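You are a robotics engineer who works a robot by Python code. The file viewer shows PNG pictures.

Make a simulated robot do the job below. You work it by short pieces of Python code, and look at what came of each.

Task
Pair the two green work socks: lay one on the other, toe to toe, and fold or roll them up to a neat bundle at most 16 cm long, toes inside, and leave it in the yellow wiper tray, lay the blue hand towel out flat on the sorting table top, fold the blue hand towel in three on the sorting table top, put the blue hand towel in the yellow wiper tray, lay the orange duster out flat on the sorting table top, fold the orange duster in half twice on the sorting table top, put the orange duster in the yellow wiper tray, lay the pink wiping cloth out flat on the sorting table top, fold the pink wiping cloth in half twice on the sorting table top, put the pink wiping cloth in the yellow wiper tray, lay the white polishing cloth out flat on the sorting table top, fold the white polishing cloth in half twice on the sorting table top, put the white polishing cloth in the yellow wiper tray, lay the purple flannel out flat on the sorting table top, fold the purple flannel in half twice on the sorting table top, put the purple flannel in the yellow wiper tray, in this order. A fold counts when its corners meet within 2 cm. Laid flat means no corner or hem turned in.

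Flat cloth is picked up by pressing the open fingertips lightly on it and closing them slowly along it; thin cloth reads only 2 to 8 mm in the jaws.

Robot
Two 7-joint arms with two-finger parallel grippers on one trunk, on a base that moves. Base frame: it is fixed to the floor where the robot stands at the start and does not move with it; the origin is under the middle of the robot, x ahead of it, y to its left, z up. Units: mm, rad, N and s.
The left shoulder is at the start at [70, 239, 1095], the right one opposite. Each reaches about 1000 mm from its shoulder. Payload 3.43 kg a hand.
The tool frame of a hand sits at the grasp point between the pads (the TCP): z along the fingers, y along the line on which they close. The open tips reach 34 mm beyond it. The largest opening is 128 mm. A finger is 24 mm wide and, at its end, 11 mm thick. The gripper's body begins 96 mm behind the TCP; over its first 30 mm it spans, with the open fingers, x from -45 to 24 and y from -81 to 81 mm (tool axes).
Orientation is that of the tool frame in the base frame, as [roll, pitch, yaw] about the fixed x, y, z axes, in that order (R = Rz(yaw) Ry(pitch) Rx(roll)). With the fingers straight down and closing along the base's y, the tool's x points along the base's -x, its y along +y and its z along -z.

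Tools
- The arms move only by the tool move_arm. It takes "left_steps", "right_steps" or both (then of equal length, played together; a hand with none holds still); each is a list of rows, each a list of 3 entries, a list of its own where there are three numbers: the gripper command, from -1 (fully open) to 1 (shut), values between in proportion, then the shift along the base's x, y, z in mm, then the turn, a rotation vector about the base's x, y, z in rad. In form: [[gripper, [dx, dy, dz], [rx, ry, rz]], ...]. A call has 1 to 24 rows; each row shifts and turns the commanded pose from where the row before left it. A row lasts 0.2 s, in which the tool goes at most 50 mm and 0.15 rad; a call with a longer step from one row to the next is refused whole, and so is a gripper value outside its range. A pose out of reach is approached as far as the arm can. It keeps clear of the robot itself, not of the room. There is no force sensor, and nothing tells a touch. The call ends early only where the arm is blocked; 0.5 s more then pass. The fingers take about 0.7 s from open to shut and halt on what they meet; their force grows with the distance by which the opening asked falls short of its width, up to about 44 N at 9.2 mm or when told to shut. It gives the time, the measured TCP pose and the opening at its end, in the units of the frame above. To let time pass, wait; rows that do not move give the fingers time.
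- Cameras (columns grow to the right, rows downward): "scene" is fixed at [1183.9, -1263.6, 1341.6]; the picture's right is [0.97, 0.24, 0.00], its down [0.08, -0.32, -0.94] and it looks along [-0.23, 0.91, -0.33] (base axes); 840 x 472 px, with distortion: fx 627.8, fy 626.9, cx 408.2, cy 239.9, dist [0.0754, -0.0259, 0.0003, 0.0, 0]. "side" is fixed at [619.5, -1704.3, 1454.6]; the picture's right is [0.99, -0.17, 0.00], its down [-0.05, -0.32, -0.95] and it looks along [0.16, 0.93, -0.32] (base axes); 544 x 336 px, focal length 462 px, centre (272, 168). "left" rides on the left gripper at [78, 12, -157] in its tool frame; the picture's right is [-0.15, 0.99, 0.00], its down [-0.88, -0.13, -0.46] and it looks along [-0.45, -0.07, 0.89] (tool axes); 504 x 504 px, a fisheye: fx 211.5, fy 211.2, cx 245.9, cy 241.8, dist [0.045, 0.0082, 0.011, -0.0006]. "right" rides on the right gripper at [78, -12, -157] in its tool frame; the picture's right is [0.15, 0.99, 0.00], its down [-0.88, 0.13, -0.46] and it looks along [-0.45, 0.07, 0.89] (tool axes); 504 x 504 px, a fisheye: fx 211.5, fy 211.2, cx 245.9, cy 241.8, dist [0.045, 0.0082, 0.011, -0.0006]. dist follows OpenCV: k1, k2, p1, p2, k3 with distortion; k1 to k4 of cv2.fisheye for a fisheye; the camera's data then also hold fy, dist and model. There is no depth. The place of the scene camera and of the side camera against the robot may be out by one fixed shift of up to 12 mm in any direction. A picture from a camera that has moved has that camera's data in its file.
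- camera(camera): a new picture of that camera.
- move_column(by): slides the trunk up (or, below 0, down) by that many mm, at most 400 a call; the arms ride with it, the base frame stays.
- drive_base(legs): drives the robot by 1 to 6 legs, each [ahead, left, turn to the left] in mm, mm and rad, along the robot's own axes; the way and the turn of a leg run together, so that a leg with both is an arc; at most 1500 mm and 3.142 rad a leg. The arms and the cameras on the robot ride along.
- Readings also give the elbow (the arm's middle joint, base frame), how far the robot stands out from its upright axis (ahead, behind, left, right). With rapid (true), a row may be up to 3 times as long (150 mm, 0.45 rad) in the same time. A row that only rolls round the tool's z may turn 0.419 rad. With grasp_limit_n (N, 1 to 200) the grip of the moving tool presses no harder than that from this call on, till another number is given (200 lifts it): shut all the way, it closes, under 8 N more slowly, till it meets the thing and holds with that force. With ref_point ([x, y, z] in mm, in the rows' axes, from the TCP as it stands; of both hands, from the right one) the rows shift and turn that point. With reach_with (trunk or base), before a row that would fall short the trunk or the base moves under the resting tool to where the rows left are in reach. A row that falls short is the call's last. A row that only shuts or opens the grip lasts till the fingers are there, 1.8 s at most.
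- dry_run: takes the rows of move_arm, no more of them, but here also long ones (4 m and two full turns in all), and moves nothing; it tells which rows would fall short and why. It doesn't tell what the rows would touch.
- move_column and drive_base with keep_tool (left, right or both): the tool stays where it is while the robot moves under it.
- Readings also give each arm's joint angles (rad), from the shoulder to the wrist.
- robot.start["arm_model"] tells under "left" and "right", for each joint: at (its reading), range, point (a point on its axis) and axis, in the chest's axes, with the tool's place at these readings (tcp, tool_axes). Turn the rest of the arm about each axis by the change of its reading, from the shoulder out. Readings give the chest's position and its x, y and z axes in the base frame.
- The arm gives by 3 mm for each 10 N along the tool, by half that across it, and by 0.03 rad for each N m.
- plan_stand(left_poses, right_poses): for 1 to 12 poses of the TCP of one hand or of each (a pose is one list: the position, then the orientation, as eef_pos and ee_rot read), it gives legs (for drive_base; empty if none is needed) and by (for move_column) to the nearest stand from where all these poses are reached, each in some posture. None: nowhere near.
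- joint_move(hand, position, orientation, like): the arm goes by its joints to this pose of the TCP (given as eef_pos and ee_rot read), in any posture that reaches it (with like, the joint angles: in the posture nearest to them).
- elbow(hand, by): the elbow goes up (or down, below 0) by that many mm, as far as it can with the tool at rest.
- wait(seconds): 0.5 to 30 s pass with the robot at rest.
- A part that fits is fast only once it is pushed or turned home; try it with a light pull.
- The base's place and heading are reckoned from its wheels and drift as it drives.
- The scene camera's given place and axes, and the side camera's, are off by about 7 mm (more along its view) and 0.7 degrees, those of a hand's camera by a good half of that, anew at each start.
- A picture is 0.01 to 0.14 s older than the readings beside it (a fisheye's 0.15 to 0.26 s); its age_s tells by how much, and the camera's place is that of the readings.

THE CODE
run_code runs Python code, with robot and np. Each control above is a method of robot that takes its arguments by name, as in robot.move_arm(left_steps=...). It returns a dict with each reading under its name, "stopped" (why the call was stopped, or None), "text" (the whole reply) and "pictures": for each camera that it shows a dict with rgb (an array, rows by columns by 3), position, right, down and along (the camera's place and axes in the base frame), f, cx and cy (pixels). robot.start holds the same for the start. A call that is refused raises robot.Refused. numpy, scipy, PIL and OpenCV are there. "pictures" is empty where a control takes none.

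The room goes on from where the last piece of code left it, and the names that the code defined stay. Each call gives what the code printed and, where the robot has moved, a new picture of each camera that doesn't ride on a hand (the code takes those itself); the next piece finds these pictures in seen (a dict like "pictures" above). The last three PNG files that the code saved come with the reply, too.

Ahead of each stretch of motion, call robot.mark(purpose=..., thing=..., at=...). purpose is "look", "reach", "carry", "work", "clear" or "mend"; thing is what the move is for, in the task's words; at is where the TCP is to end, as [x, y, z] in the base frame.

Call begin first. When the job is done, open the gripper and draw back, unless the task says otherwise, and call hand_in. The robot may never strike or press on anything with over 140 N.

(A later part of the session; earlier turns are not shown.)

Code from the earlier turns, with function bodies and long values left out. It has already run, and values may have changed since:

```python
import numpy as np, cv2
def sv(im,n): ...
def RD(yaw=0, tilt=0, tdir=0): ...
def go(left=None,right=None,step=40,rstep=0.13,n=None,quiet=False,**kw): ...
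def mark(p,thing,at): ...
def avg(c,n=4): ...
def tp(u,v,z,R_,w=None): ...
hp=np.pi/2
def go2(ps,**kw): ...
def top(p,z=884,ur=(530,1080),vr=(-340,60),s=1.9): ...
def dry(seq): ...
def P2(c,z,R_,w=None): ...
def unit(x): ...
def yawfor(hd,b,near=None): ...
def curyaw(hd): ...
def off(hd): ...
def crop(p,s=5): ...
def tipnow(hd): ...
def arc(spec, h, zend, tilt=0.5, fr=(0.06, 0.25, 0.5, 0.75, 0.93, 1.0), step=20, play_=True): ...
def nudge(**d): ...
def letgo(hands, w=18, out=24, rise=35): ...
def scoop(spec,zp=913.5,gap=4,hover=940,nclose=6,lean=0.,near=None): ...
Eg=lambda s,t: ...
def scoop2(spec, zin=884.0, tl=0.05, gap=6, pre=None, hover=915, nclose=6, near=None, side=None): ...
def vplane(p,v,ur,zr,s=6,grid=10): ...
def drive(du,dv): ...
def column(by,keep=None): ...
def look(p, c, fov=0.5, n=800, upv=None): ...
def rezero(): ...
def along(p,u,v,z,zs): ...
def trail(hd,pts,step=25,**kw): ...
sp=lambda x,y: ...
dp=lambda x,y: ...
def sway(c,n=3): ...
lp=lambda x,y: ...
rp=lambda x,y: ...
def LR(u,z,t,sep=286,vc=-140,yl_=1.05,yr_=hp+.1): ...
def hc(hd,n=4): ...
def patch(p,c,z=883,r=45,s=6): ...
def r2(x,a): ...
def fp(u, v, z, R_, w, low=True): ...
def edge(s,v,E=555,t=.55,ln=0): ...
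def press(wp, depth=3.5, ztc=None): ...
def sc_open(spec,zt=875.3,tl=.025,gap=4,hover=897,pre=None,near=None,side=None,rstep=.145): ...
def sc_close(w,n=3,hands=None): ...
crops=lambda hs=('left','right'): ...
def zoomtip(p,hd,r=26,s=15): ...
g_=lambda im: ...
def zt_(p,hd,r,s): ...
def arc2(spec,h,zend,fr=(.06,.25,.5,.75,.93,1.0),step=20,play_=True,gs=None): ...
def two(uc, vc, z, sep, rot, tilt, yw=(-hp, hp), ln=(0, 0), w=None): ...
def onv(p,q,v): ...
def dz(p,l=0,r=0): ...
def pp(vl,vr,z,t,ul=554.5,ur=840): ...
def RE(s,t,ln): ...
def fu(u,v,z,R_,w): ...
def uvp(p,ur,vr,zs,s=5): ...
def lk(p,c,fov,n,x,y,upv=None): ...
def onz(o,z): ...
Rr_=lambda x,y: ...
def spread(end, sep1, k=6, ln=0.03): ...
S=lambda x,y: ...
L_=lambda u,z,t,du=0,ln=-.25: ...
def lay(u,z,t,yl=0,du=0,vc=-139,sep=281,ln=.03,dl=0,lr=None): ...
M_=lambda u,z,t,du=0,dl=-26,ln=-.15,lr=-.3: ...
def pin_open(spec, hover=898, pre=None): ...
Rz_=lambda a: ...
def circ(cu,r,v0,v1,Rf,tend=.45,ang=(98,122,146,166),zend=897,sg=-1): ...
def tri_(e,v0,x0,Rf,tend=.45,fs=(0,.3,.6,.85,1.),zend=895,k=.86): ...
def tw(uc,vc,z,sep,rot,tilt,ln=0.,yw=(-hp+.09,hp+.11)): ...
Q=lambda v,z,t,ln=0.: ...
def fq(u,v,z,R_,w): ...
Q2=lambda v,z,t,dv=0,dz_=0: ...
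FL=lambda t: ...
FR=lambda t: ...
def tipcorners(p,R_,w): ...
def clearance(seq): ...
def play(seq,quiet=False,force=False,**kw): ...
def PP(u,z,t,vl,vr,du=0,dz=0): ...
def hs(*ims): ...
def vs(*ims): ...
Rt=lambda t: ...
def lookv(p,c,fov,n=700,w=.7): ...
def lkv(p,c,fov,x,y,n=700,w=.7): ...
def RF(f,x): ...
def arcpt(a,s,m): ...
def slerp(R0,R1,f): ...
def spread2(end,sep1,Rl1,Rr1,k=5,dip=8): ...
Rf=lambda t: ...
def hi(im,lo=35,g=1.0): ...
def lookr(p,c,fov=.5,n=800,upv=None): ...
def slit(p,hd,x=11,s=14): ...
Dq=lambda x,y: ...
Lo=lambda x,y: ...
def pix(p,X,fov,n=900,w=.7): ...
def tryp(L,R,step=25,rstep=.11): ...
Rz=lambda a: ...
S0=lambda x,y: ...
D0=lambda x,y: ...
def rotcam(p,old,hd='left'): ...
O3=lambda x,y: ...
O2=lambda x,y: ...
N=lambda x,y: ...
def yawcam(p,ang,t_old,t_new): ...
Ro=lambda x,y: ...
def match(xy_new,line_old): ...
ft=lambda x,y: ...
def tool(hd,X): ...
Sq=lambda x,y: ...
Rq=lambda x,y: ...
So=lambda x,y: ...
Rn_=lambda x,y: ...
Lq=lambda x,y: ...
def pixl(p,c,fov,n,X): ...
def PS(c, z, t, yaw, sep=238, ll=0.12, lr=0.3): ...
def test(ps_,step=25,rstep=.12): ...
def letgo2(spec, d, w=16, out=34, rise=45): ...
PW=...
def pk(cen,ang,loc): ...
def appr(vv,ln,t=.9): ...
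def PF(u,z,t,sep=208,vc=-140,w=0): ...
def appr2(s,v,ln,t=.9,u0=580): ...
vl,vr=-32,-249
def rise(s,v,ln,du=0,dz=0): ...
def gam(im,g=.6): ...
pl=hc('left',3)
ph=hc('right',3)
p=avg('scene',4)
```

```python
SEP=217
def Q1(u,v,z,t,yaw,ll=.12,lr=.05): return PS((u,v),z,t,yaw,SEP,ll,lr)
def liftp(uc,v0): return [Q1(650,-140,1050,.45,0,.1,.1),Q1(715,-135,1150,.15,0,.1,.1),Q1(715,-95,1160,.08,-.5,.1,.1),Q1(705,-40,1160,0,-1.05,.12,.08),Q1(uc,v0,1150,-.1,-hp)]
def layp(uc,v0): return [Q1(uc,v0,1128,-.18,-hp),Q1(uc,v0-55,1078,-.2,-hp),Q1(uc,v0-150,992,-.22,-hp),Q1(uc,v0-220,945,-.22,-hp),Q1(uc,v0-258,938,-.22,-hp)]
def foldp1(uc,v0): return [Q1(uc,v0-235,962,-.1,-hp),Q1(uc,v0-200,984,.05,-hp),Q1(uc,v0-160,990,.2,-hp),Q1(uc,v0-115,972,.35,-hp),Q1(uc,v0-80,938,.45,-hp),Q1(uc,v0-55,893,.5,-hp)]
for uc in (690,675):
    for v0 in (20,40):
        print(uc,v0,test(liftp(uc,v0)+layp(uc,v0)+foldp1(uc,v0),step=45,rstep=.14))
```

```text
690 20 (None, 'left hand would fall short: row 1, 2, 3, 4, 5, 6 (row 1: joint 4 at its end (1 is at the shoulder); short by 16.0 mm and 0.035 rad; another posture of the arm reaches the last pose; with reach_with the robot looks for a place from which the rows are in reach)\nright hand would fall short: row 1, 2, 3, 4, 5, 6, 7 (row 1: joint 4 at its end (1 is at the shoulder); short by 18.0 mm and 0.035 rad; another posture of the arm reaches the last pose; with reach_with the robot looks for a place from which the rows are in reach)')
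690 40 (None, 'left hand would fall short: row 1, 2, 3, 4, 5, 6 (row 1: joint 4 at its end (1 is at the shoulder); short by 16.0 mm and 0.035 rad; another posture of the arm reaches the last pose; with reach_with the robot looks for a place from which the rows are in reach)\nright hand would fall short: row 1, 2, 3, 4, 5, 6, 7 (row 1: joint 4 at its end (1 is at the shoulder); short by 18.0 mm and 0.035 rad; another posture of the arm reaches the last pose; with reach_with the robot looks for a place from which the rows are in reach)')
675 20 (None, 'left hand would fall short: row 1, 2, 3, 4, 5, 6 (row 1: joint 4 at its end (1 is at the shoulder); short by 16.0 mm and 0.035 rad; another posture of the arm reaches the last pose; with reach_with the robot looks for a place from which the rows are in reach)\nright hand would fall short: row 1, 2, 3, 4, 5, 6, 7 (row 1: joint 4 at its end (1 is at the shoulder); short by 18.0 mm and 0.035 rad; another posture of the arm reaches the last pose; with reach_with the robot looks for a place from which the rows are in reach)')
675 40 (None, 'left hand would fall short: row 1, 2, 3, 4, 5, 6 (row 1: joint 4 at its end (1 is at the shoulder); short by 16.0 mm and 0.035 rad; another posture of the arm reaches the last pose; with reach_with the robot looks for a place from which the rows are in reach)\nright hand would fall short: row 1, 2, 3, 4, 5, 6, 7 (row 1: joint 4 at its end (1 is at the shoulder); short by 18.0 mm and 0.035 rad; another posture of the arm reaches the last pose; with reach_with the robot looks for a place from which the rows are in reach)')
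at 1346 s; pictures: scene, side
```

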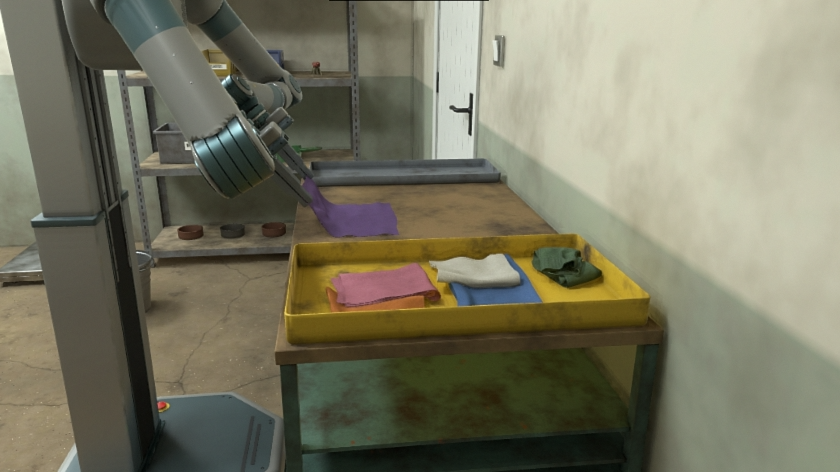

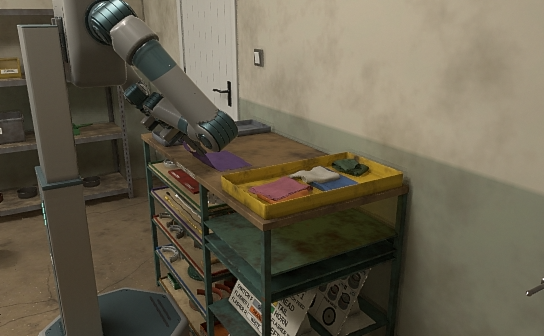

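```python
def Q1(u,v,z,t,yaw,ll=.1,lr=.05,sep=None,w=0):
    s_=SEP if sep is None else sep
    d=np.array([-np.sin(yaw),np.cos(yaw)])*s_/2
    return (tp(u+d[0],v+d[1],z,Rz(yaw)*RE(1,t,ll),w),tp(u-d[0],v-d[1],z,Rz(yaw)*RE(-1,t,lr),w))
print((Rz(-hp)*RE(-1,0,0)*RD(0,0,0).inv()).magnitude())
def liftp(uc,v0): return [Q1(630,-140.5,1000,.38,0,.1,.1),Q1(685,-140,1080,.15,0,.1,.1),Q1(725,-135,1150,0,0,.1,.1),Q1(725,-95,1158,0,-.5,.1,.1),Q1(712,-40,1158,-.03,-1.05,.1,.08),Q1(uc,v0,1150,-.1,-hp)]
for uc in (690,675):
    for v0 in (20,40):
        print(uc,v0,test(liftp(uc,v0)+layp(uc,v0)+foldp1(uc,v0),step=45,rstep=.14))
```

```text
5.5511151231257815e-17
690 20 (None, 'every row is in reach')
690 40 (None, 'every row is in reach')
675 20 (None, 'every row is in reach')
675 40 (None, 'every row is in reach')
at 1346 s; pictures: scene, side
```

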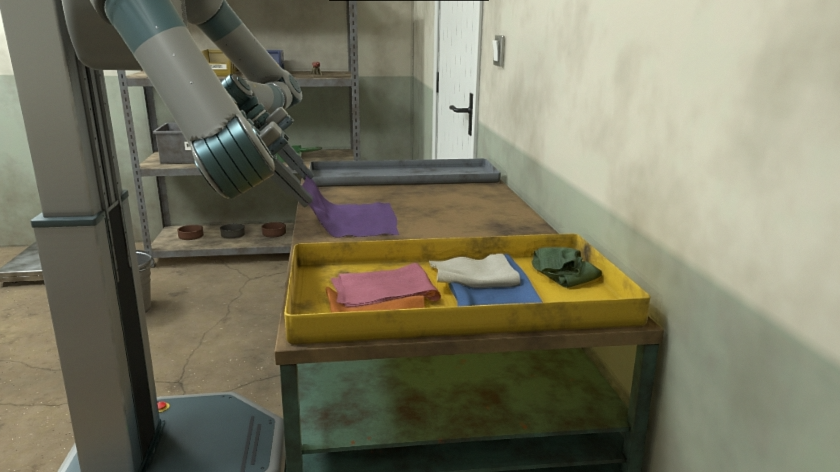

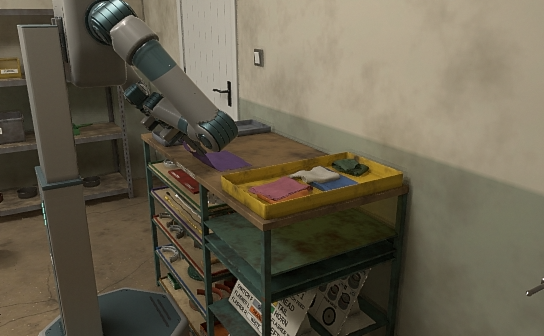

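```python
best=20
for v0 in (0,-20):
    t_=test(liftp(692,v0)+layp(692,v0)+foldp1(692,v0),step=45,rstep=.14); print(v0,t_)
    if 'every' in t_[1]: best=v0
    else: break
uc=692; v0=best
mark('work','purple flannel',(uc-108,v0,1184))
go2(liftp(uc,v0),step=30,rstep=.12)
p=avg('scene',3); p2=avg('side',3)
sv(hs(look(p,(uc,v0,1030),.36,900),look(p2,(uc,v0,1030),.3,900)),'b.png')
```

```text
0 (None, 'every row is in reach')
-20 (None, 'every row is in reach')
left [ 804.7  -24.6 1183.9] err [ 0.8 -1.2  0.2] rot 0.008 w 1.9 q [1.5, 0.45, -1.5, 1.7, 1.57, -1.75, -1.9]
right [ 581.   -25.8 1182.3] err [-0.8 -2.4 -1.5] rot 0.012 w 1.5 q [1.41, 0.01, -1.46, 2.14, 1.39, -1.69, 2.08]
t 1353.4 stopped None chest z 1430.8
at 1354 s; pictures: scene, side, b.png
```

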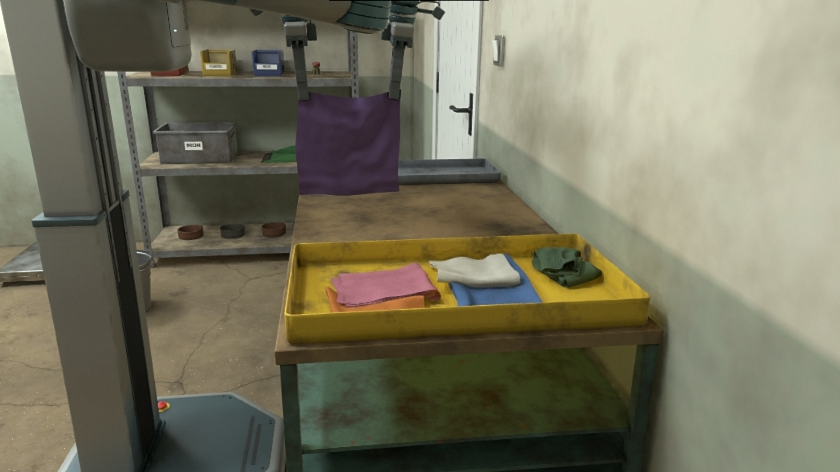

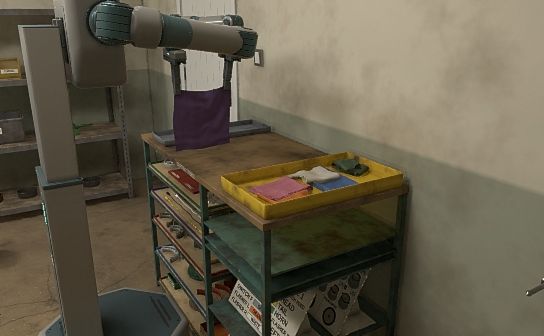

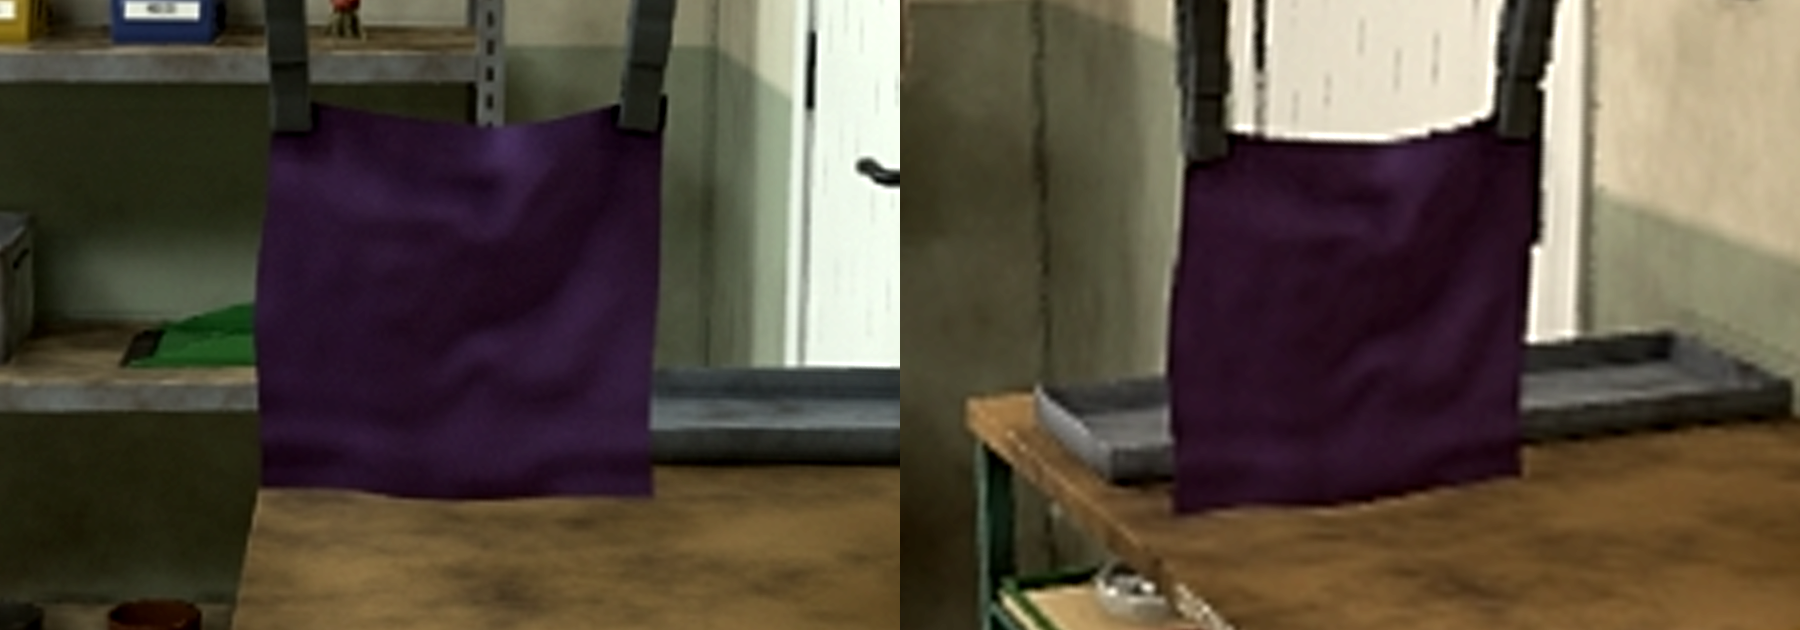

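```python
SEP=222
mark('work','purple flannel',(uc-111,v0-80,970))
path=[Q1(uc,v0,1124,-.18,-hp),Q1(uc,v0-55,1074,-.2,-hp),Q1(uc,v0-150,988,-.22,-hp),Q1(uc,v0-215,945,-.22,-hp),Q1(uc,v0-250,938,-.22,-hp)]
go2(path,step=24,rstep=.1)
p=avg('scene',3); pl=hc('left',2); ph=hc('right',2)
sv(hs(top(pl,883,(660,860),(-300,20),3),top(ph,883,(520,720),(-300,20),3)),'a.png')
sv(look(p,(uc,-130,900),.33,1000),'b.png')
```

```text
left [ 806.7 -279.8  970.9] err [ 0.4 -2.4 -0.1] rot 0.008 w 1.9 q [1.21, -0.28, -1.67, 0.81, 1.3, -1.58, -2.02]
right [ 580.  -281.3  971.2] err [ 0.6 -3.9  0.1] rot 0.011 w 1.5 q [1.05, 0.79, -1.77, 2.34, 0.83, -1.23, 1.63]
t 1358.8 stopped None chest z 1434.0
at 1359 s; pictures: scene, side, a.png, b.png
```

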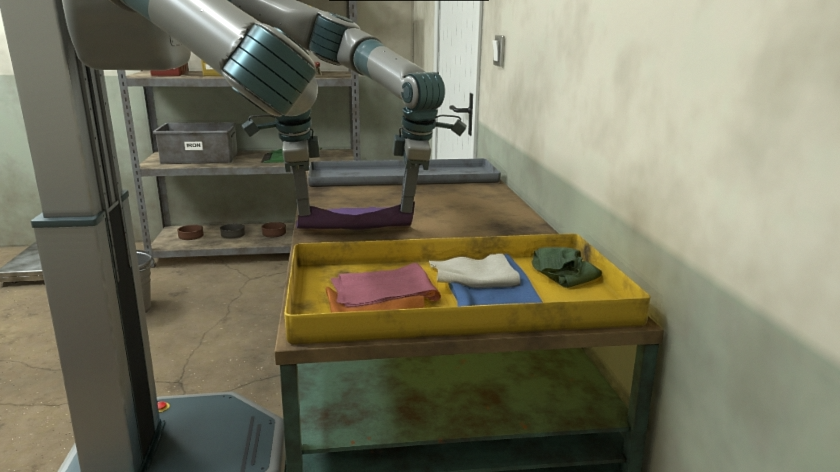

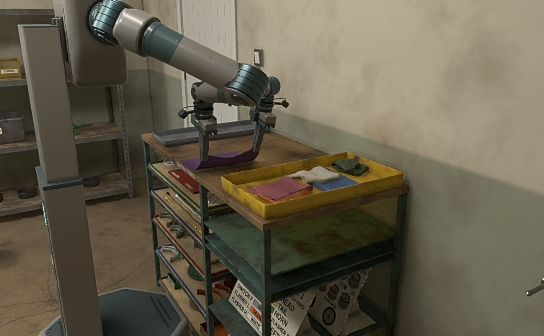

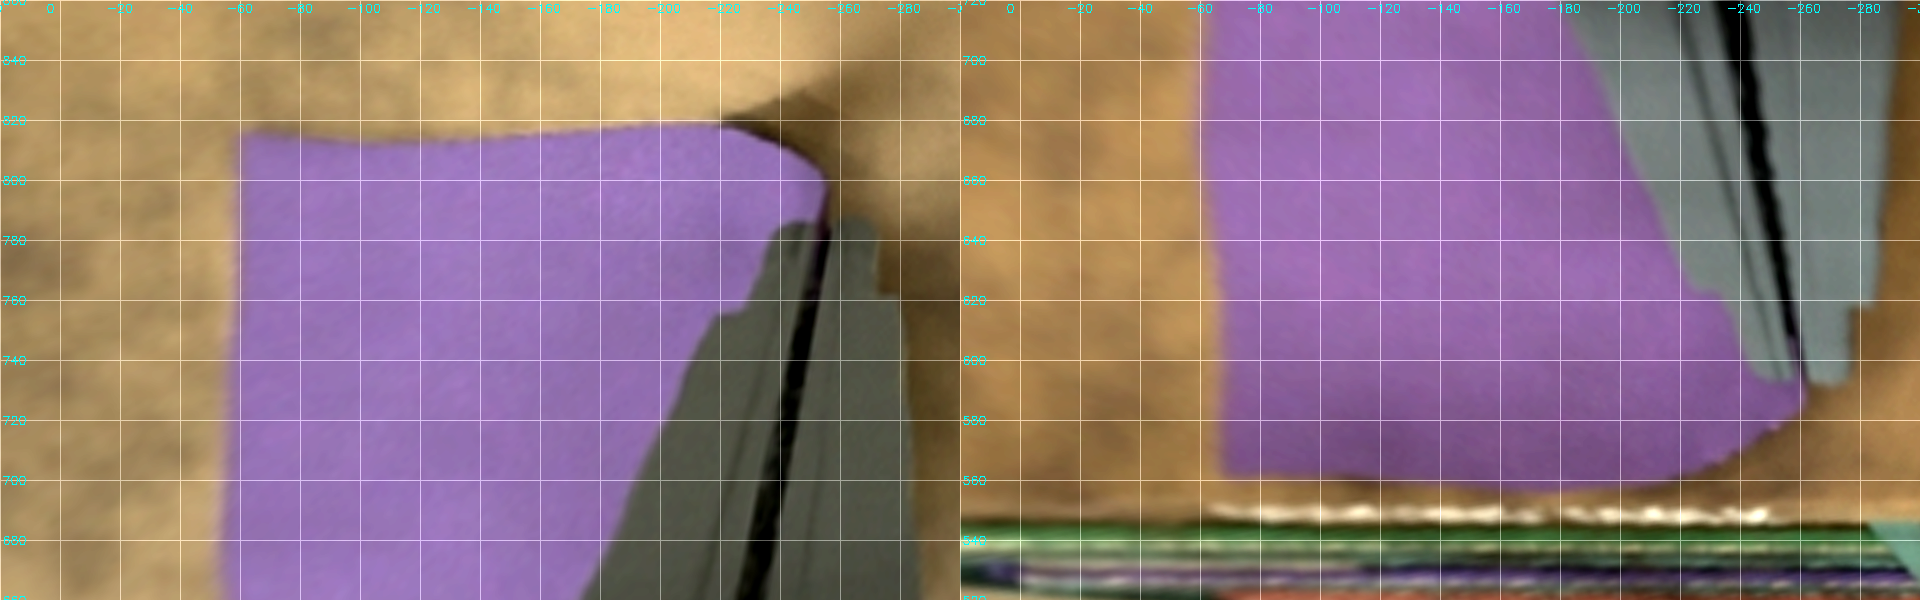

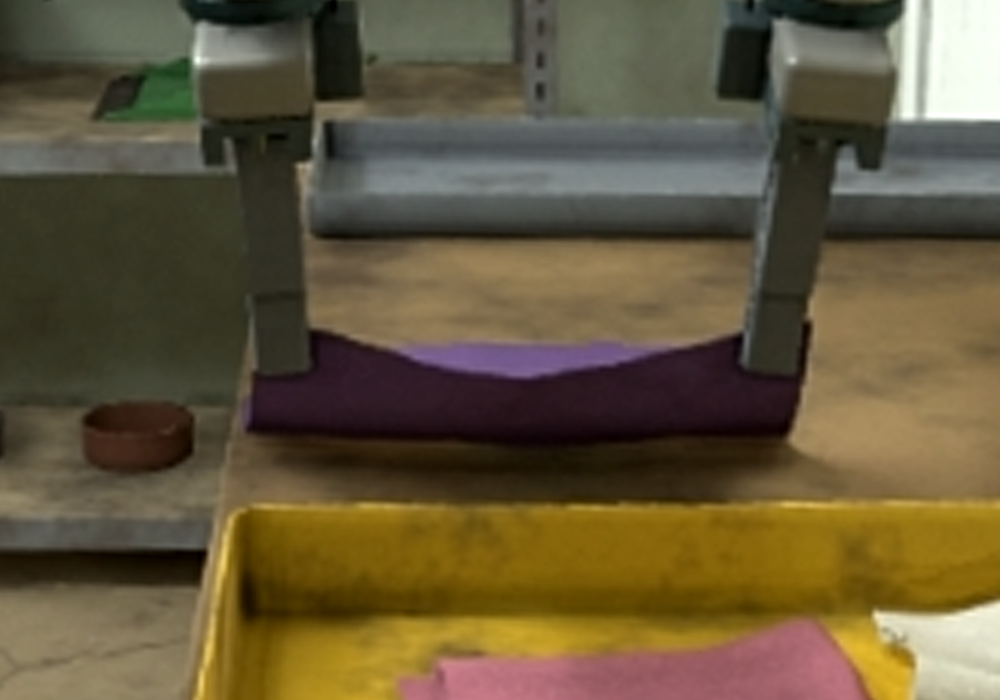

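```python
SEP=226
uc=691
path=[Q1(uc,-252,960,-.1,-hp),Q1(uc,-224,980,.05,-hp),Q1(uc,-187,987,.2,-hp),Q1(uc,-143,970,.35,-hp),Q1(uc,-112,940,.45,-hp),Q1(uc,-98,914,.5,-hp)]
go2(path,step=18,rstep=.1)
p=avg('scene',3); pl=hc('left',3); ph=hc('right',3)
sv(hs(top(pl,882,(720,860),(-220,-20),4.5),top(ph,882,(520,660),(-220,-20),4.5)),'a.png')
sv(look(p,(uc,-130,900),.33,1000),'b.png')
print(tipnow('left'),tipnow('right'))
```

```text
left [806.2 -81.8 944.6] err [-0.8 -0.1  0.9] rot 0.011 w 1.9 q [0.99, 0.51, -1.39, 1.48, 1.47, -1.08, -2.28]
right [576.2 -82.2 941.8] err [-0.3 -0.5 -2. ] rot 0.015 w 1.5 q [1.2, -0.18, -2.02, 1.66, 1.31, -1.73, 1.98]
t 1363.0 stopped None chest z 1432.2
[804. -98. 914.] [578. -98. 914.]
at 1363 s; pictures: scene, side, a.png, b.png
```

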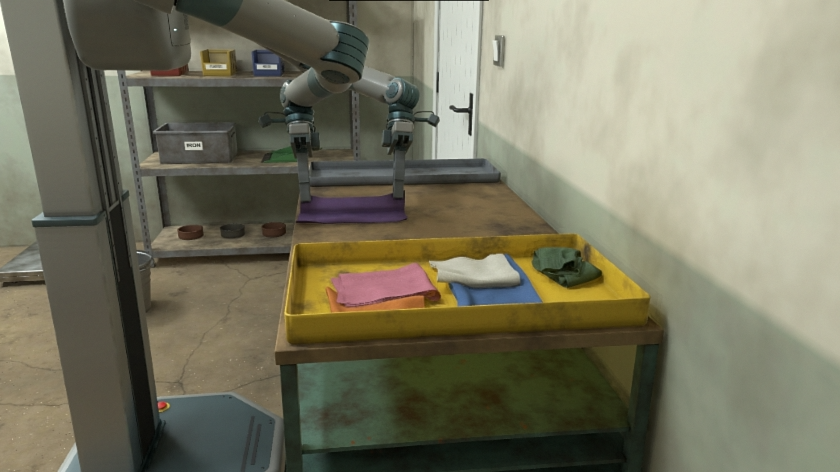

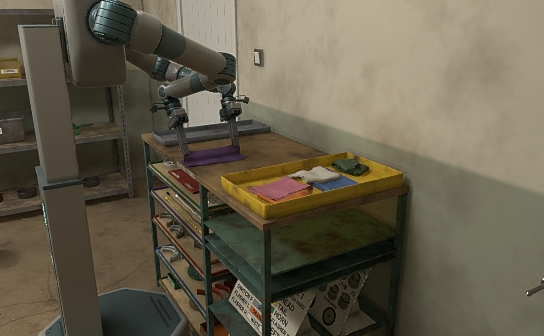

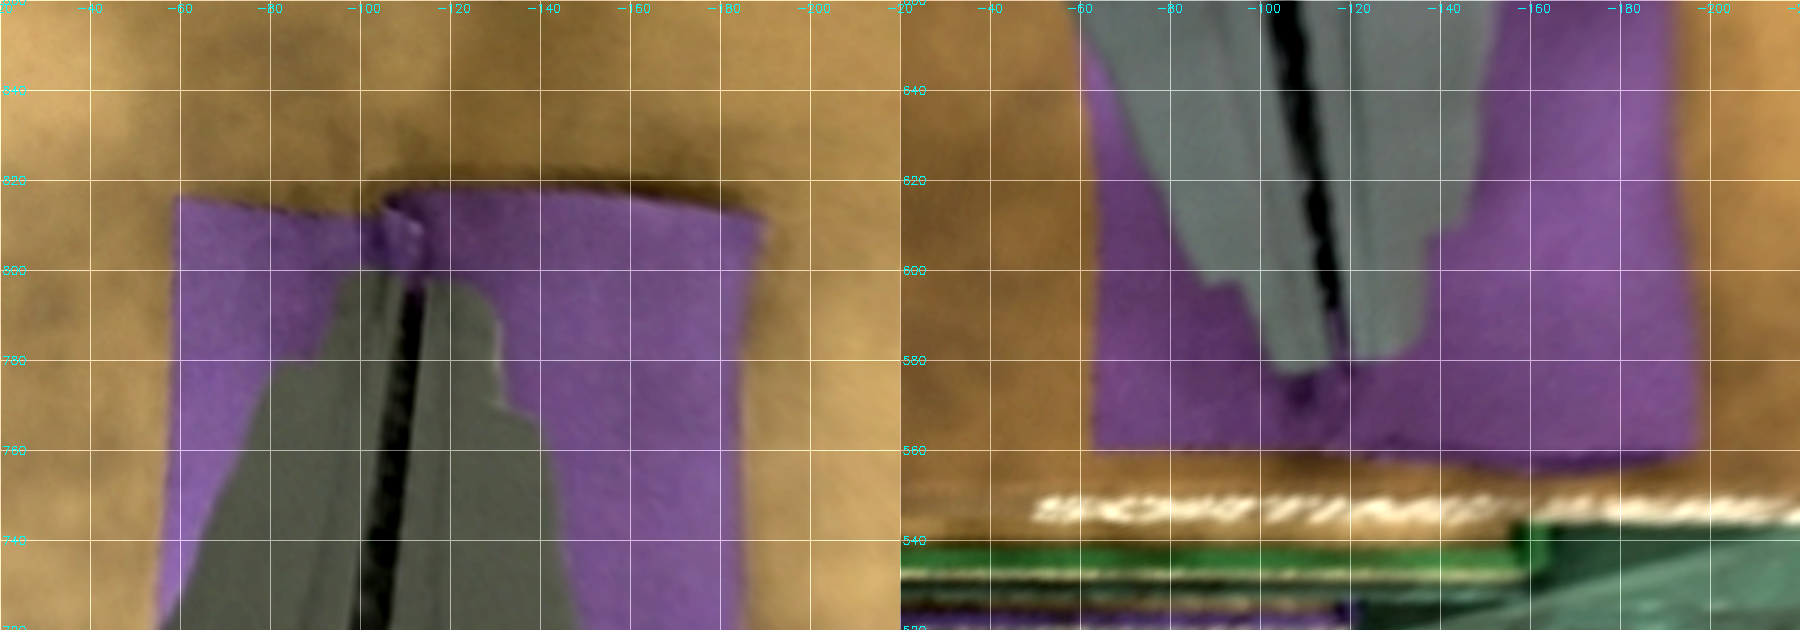

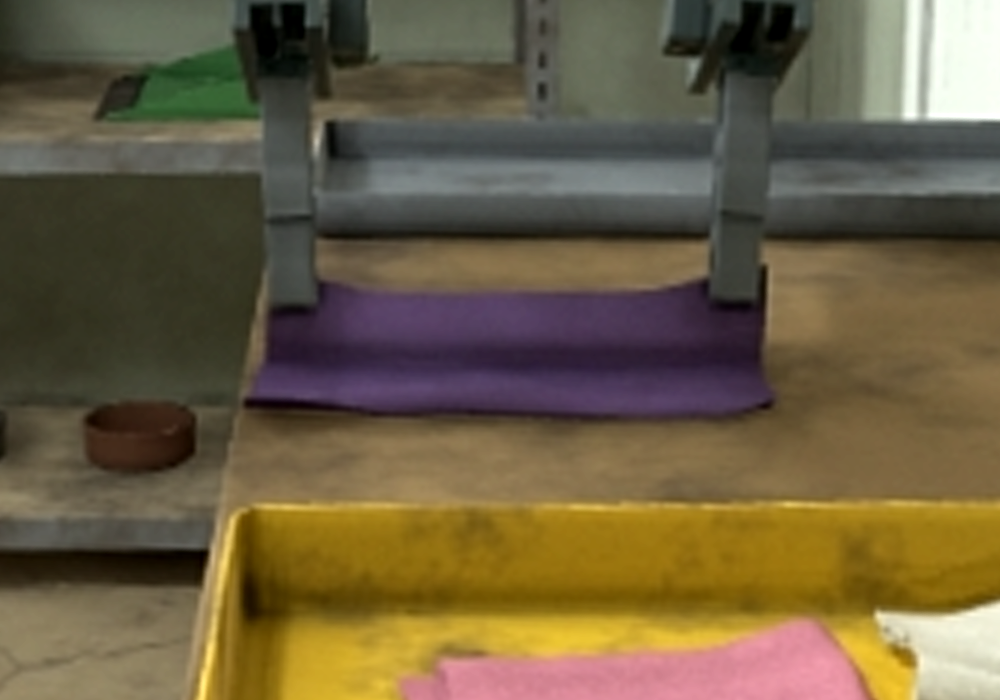

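```python
def fin(vL,vR,zL,zR,t,uL=800,uR=575): return (tp(uL,vL,zL,Rz(-hp)*RE(1,t,.1),0),tp(uR,vR,zR,Rz(-hp)*RE(-1,t,.05),0))
go2([fin(-84,-86,900,902,.5,801,575.5),fin(-77,-79,889.5,891.5,.5,801,575)],step=8)
mark('clear','purple flannel',(575,-45,975))
letgo2({'left':(lambda t:Rz(-hp)*RE(1,t,.1),.5),'right':(lambda t:Rz(-hp)*RE(-1,t,.05),.5)},(0,1),w=16,out=32,rise=50)
p=avg('scene',3); pl=hc('left',3); ph=hc('right',3)
sv(hs(top(pl,883,(690,860),(-220,-20),4.5),top(ph,883,(520,690),(-220,-20),4.5)),'a.png')
sv(look(p,(uc,-130,890),.26,1100),'b.png')
print(tipnow('left'),tipnow('right'))
```

```text
left [805.1 -61.2 921.1] err [ 1.1 -0.5  1.9] rot 0.003 w 1.9 q [0.95, 0.54, -1.38, 1.45, 1.48, -1.05, -2.35]
right [573.5 -65.8 921.3] err [-0.  -3.1 -0. ] rot 0.015 w 1.5 q [1.16, -0.23, -2.04, 1.57, 1.29, -1.71, 1.95]
t 1365.3 stopped None chest z 1432.2
[801.07973369 -52.96003332 940.29467732] [574.96008327 -54.96003332 942.29766921]
at 1368 s; pictures: scene, side, a.png, b.png
```

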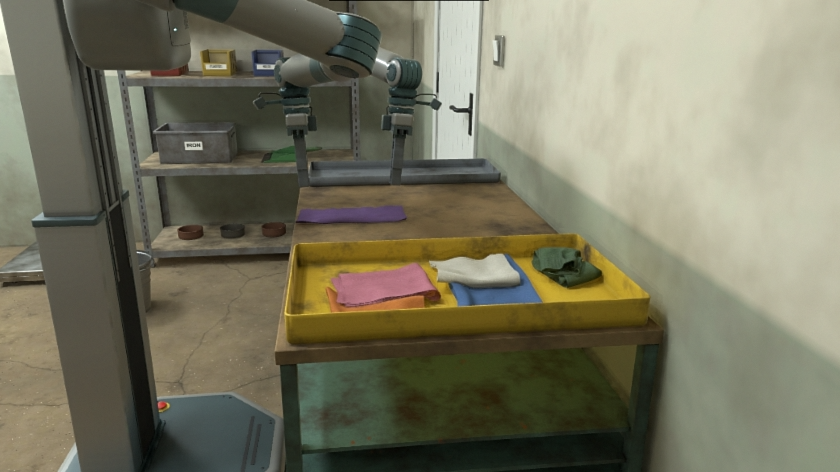

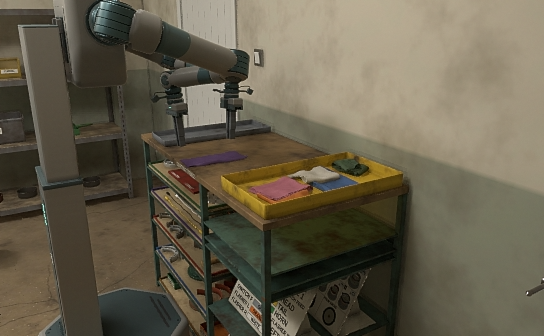

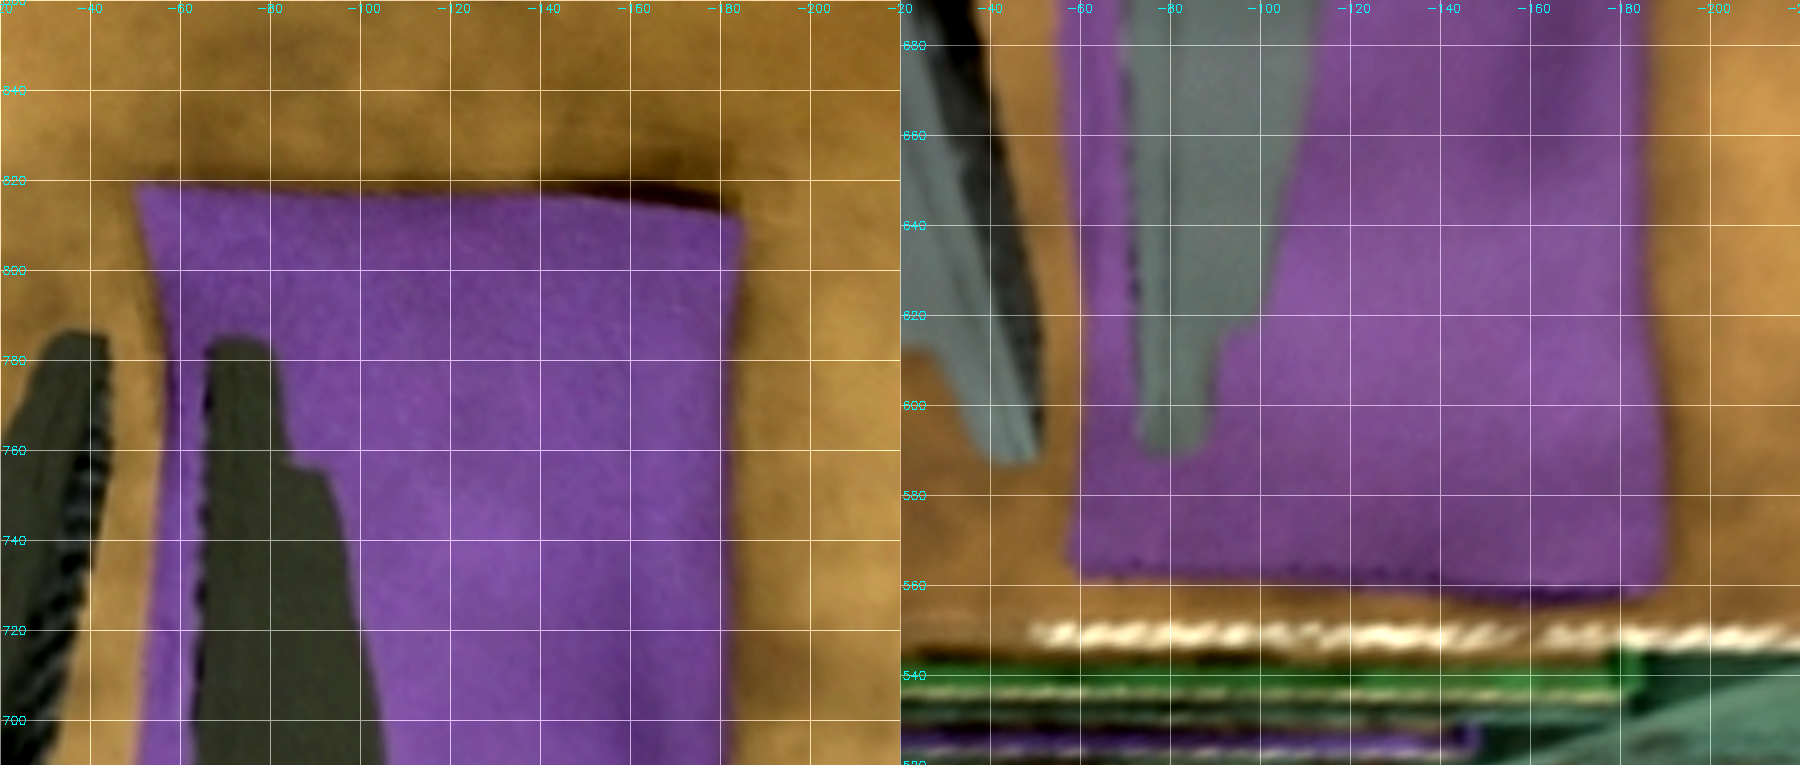

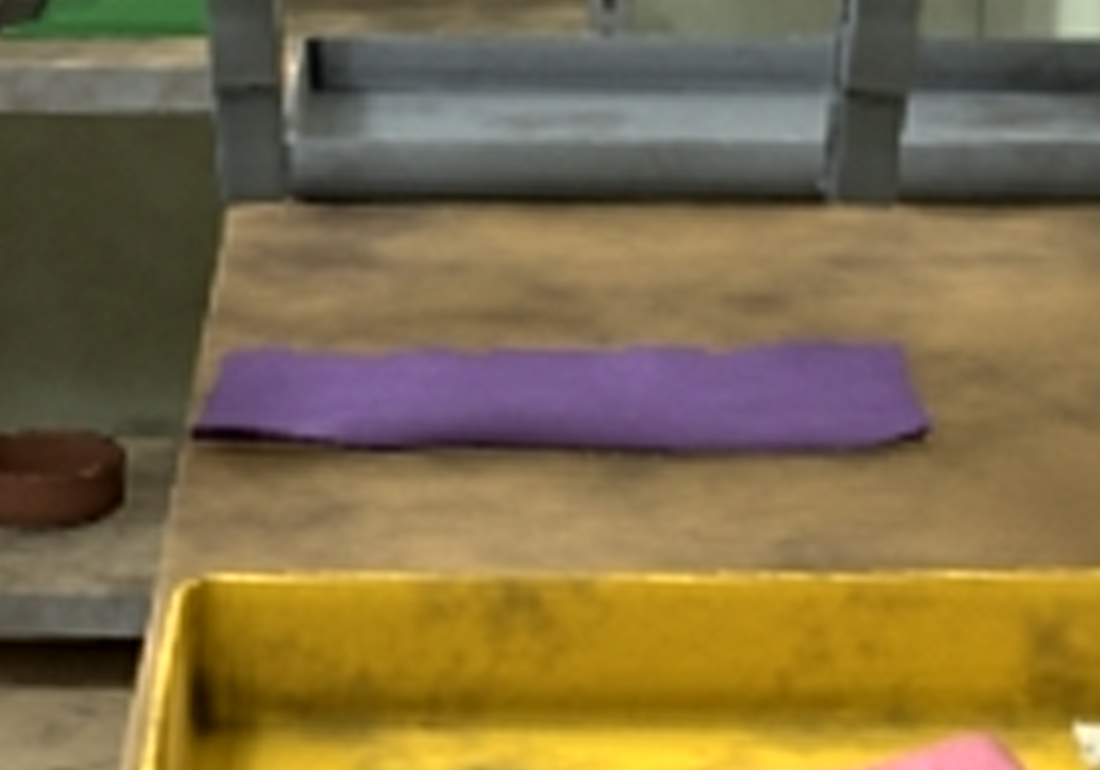

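```python
print([ (np.round(q[0]),np.round((RE(s,0,0).inv()*q[1]).as_rotvec(),2)) for s,q in zip((1,-1),PW((660,0),1000,0,0))])
R0=RD(0,0,0)
L=[tp(770,-20,975,Rz(-1.1)*RE(1,.1,.12),30),tp(720,15,985,Rz(-.6)*RE(1,.1,.15),40)]
R=[tp(592,-100,925,R0,60),tp(600,-122,896,R0,72)]
L1=[tp(700,22,985,Rz(-.42)*RE(1,.1,.15),45)]; R1=[tp(600,-122,881.3,R0,72)]
L2=[tp(660,30,980,RE(1,.12,.15),56)]; R2=[tp(572,-122,881.3,R0,72)]
if tryp(L+L1+L2,R+R1+R2):
    mark('work','purple flannel',(572,-122,915))
    go(left=L,right=R,step=25,rstep=.13,quiet=True)
    go(left=L1,right=R1,step=25,n=[2])
    go(left=L2,right=R2,step=25,n=[4])
p=avg('scene',3); pl=hc('left',2); ph=hc('right',2)
sv(hs(top(pl,883,(500,830),(-220,-20),3),top(ph,883,(500,830),(-220,-20),3)),'a.png')
sv(look(p,(660,-130,890),.26,1100),'b.png')
```

```text
[(array([ 655.,   70., 1031.]), array([ 0.  , -0.14,  0.  ])), (array([ 660.,  -67., 1034.]), array([ 0. , -0.1,  0. ]))]
None every row is in reach
left [ 698.5   27.8 1018.2] err [-0.4 -0.2 -0.3] rot 0.009 w 44.8 q [1.03, 0.79, -1.41, 2.1, 1.16, -1.38, -0.71]
right [ 599.4 -125.4  914.8] err [-0.6 -3.4 -0.5] rot 0.014 w 71.7 q [1.18, 0.21, -1.97, 1.95, 1.02, -1.3, 1.88]
t 1371.2 stopped None chest z 1433.7
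left [ 655.1   32.3 1013.4] err [-0.9 -2.7  0. ] rot 0.010 w 55.7 q [0.92, 0.83, -1.38, 2.27, 0.96, -1.45, -0.17]
right [ 574.3 -124.4  916.6] err [ 2.3 -2.4  1.3] rot 0.013 w 71.7 q [1.15, 0.2, -1.98, 2.0, 0.97, -1.34, 1.95]
t 1372.6 stopped None chest z 1433.7
at 1373 s; pictures: scene, side, a.png, b.png
```

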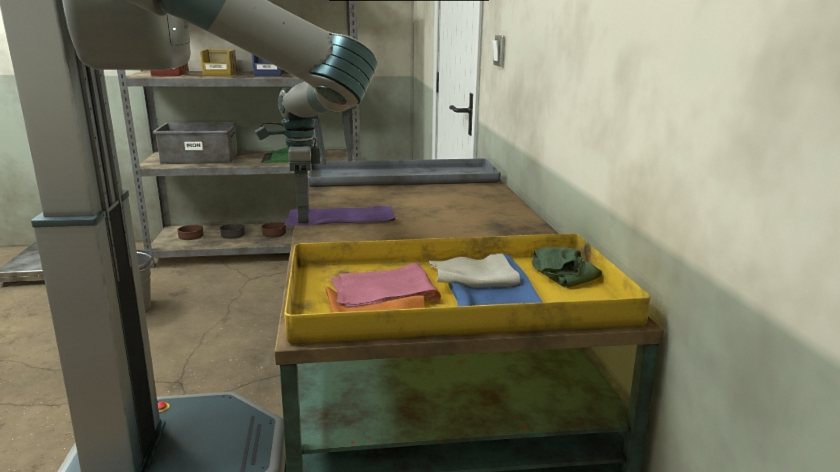

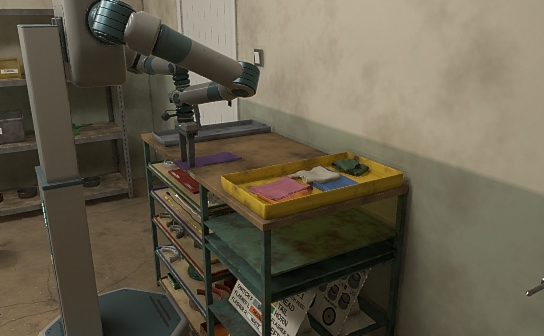

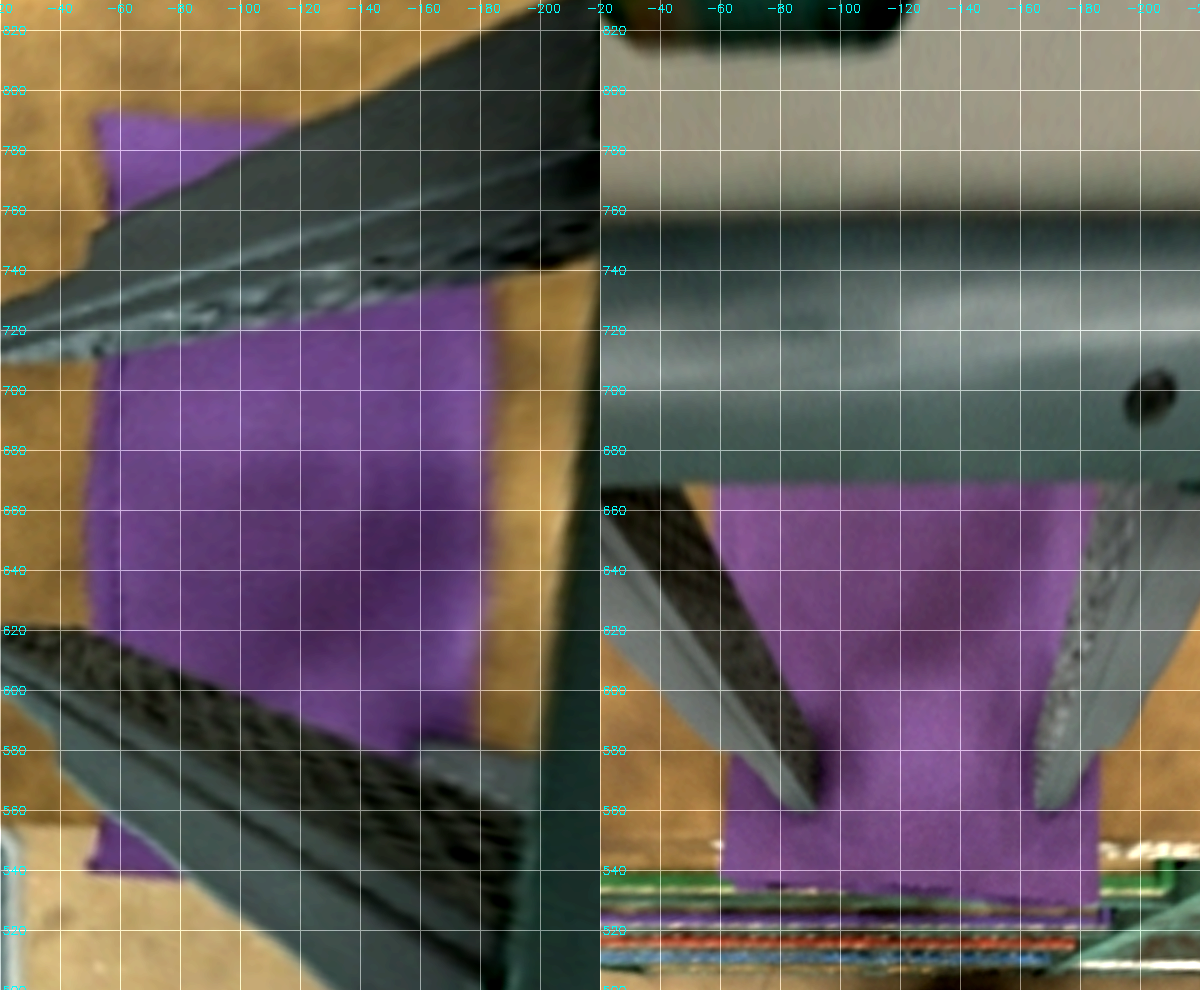

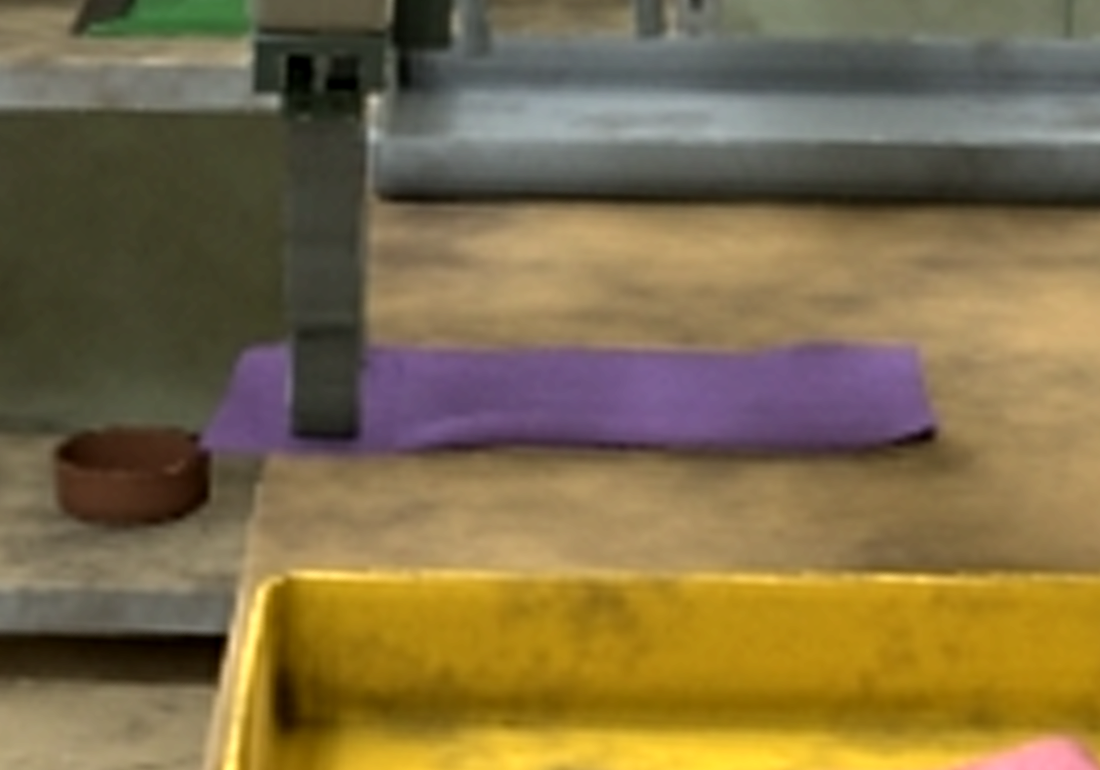

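```python
vl,vr=-73,-168; ll=lr=.2
L=[tp(650,28,975,RE(1,.12,.17),56),tp(620,10,955,RE(1,.15,.2),56),tp(585,-35,930,RE(1,.25,.2),56),fp(522,vl+6,908,RE(1,.5,.2),56),fp(508,vl,878,RE(1,.78,ll),58),fp(520,vl,858,RE(1,.9,ll),58),fp(541,vl,857,RE(1,.9,ll),58)]
R=[tp(573,-124,908,R0,70),tp(578,-170,925,Rz(-.8)*RE(-1,.05,.08),60),tp(575,-185,925,RE(-1,.25,.17),56),fp(522,vr-4,908,RE(-1,.5,.2),56),fp(508,vr,878,RE(-1,.78,lr),58),fp(520,vr,858,RE(-1,.9,lr),58),fp(539,vr,857,RE(-1,.9,lr),58)]
mark('reach','purple flannel',(531,vr,915))
if tryp(L,R):
    go(left=L,right=R,step=24,rstep=.14)
pl=hc('left',2); ph=hc('right',2); p=avg('scene',3)
sv(hs(look(pl,(555,vl,880),.8,900),look(ph,(555,vr,880),.8,900)),'a.png')
sv(look(p,(570,-130,885),.16,900),'b.png')
```

```text
None every row is in reach
left [531.9 -66.5 900.3] err [-0.5 -2.2  0.3] rot 0.011 w 57.7 q [0.39, 0.54, -1.84, 2.19, -0.67, -1.65, 0.29]
right [ 530.2 -180.9  899.1] err [-0.2 -4.2 -0.9] rot 0.011 w 58.2 q [0.71, 0.3, -2.24, 2.15, -0.44, -1.91, 0.64]
t 1378.1 stopped None chest z 1433.0
at 1378 s; pictures: scene, side, a.png, b.png
```

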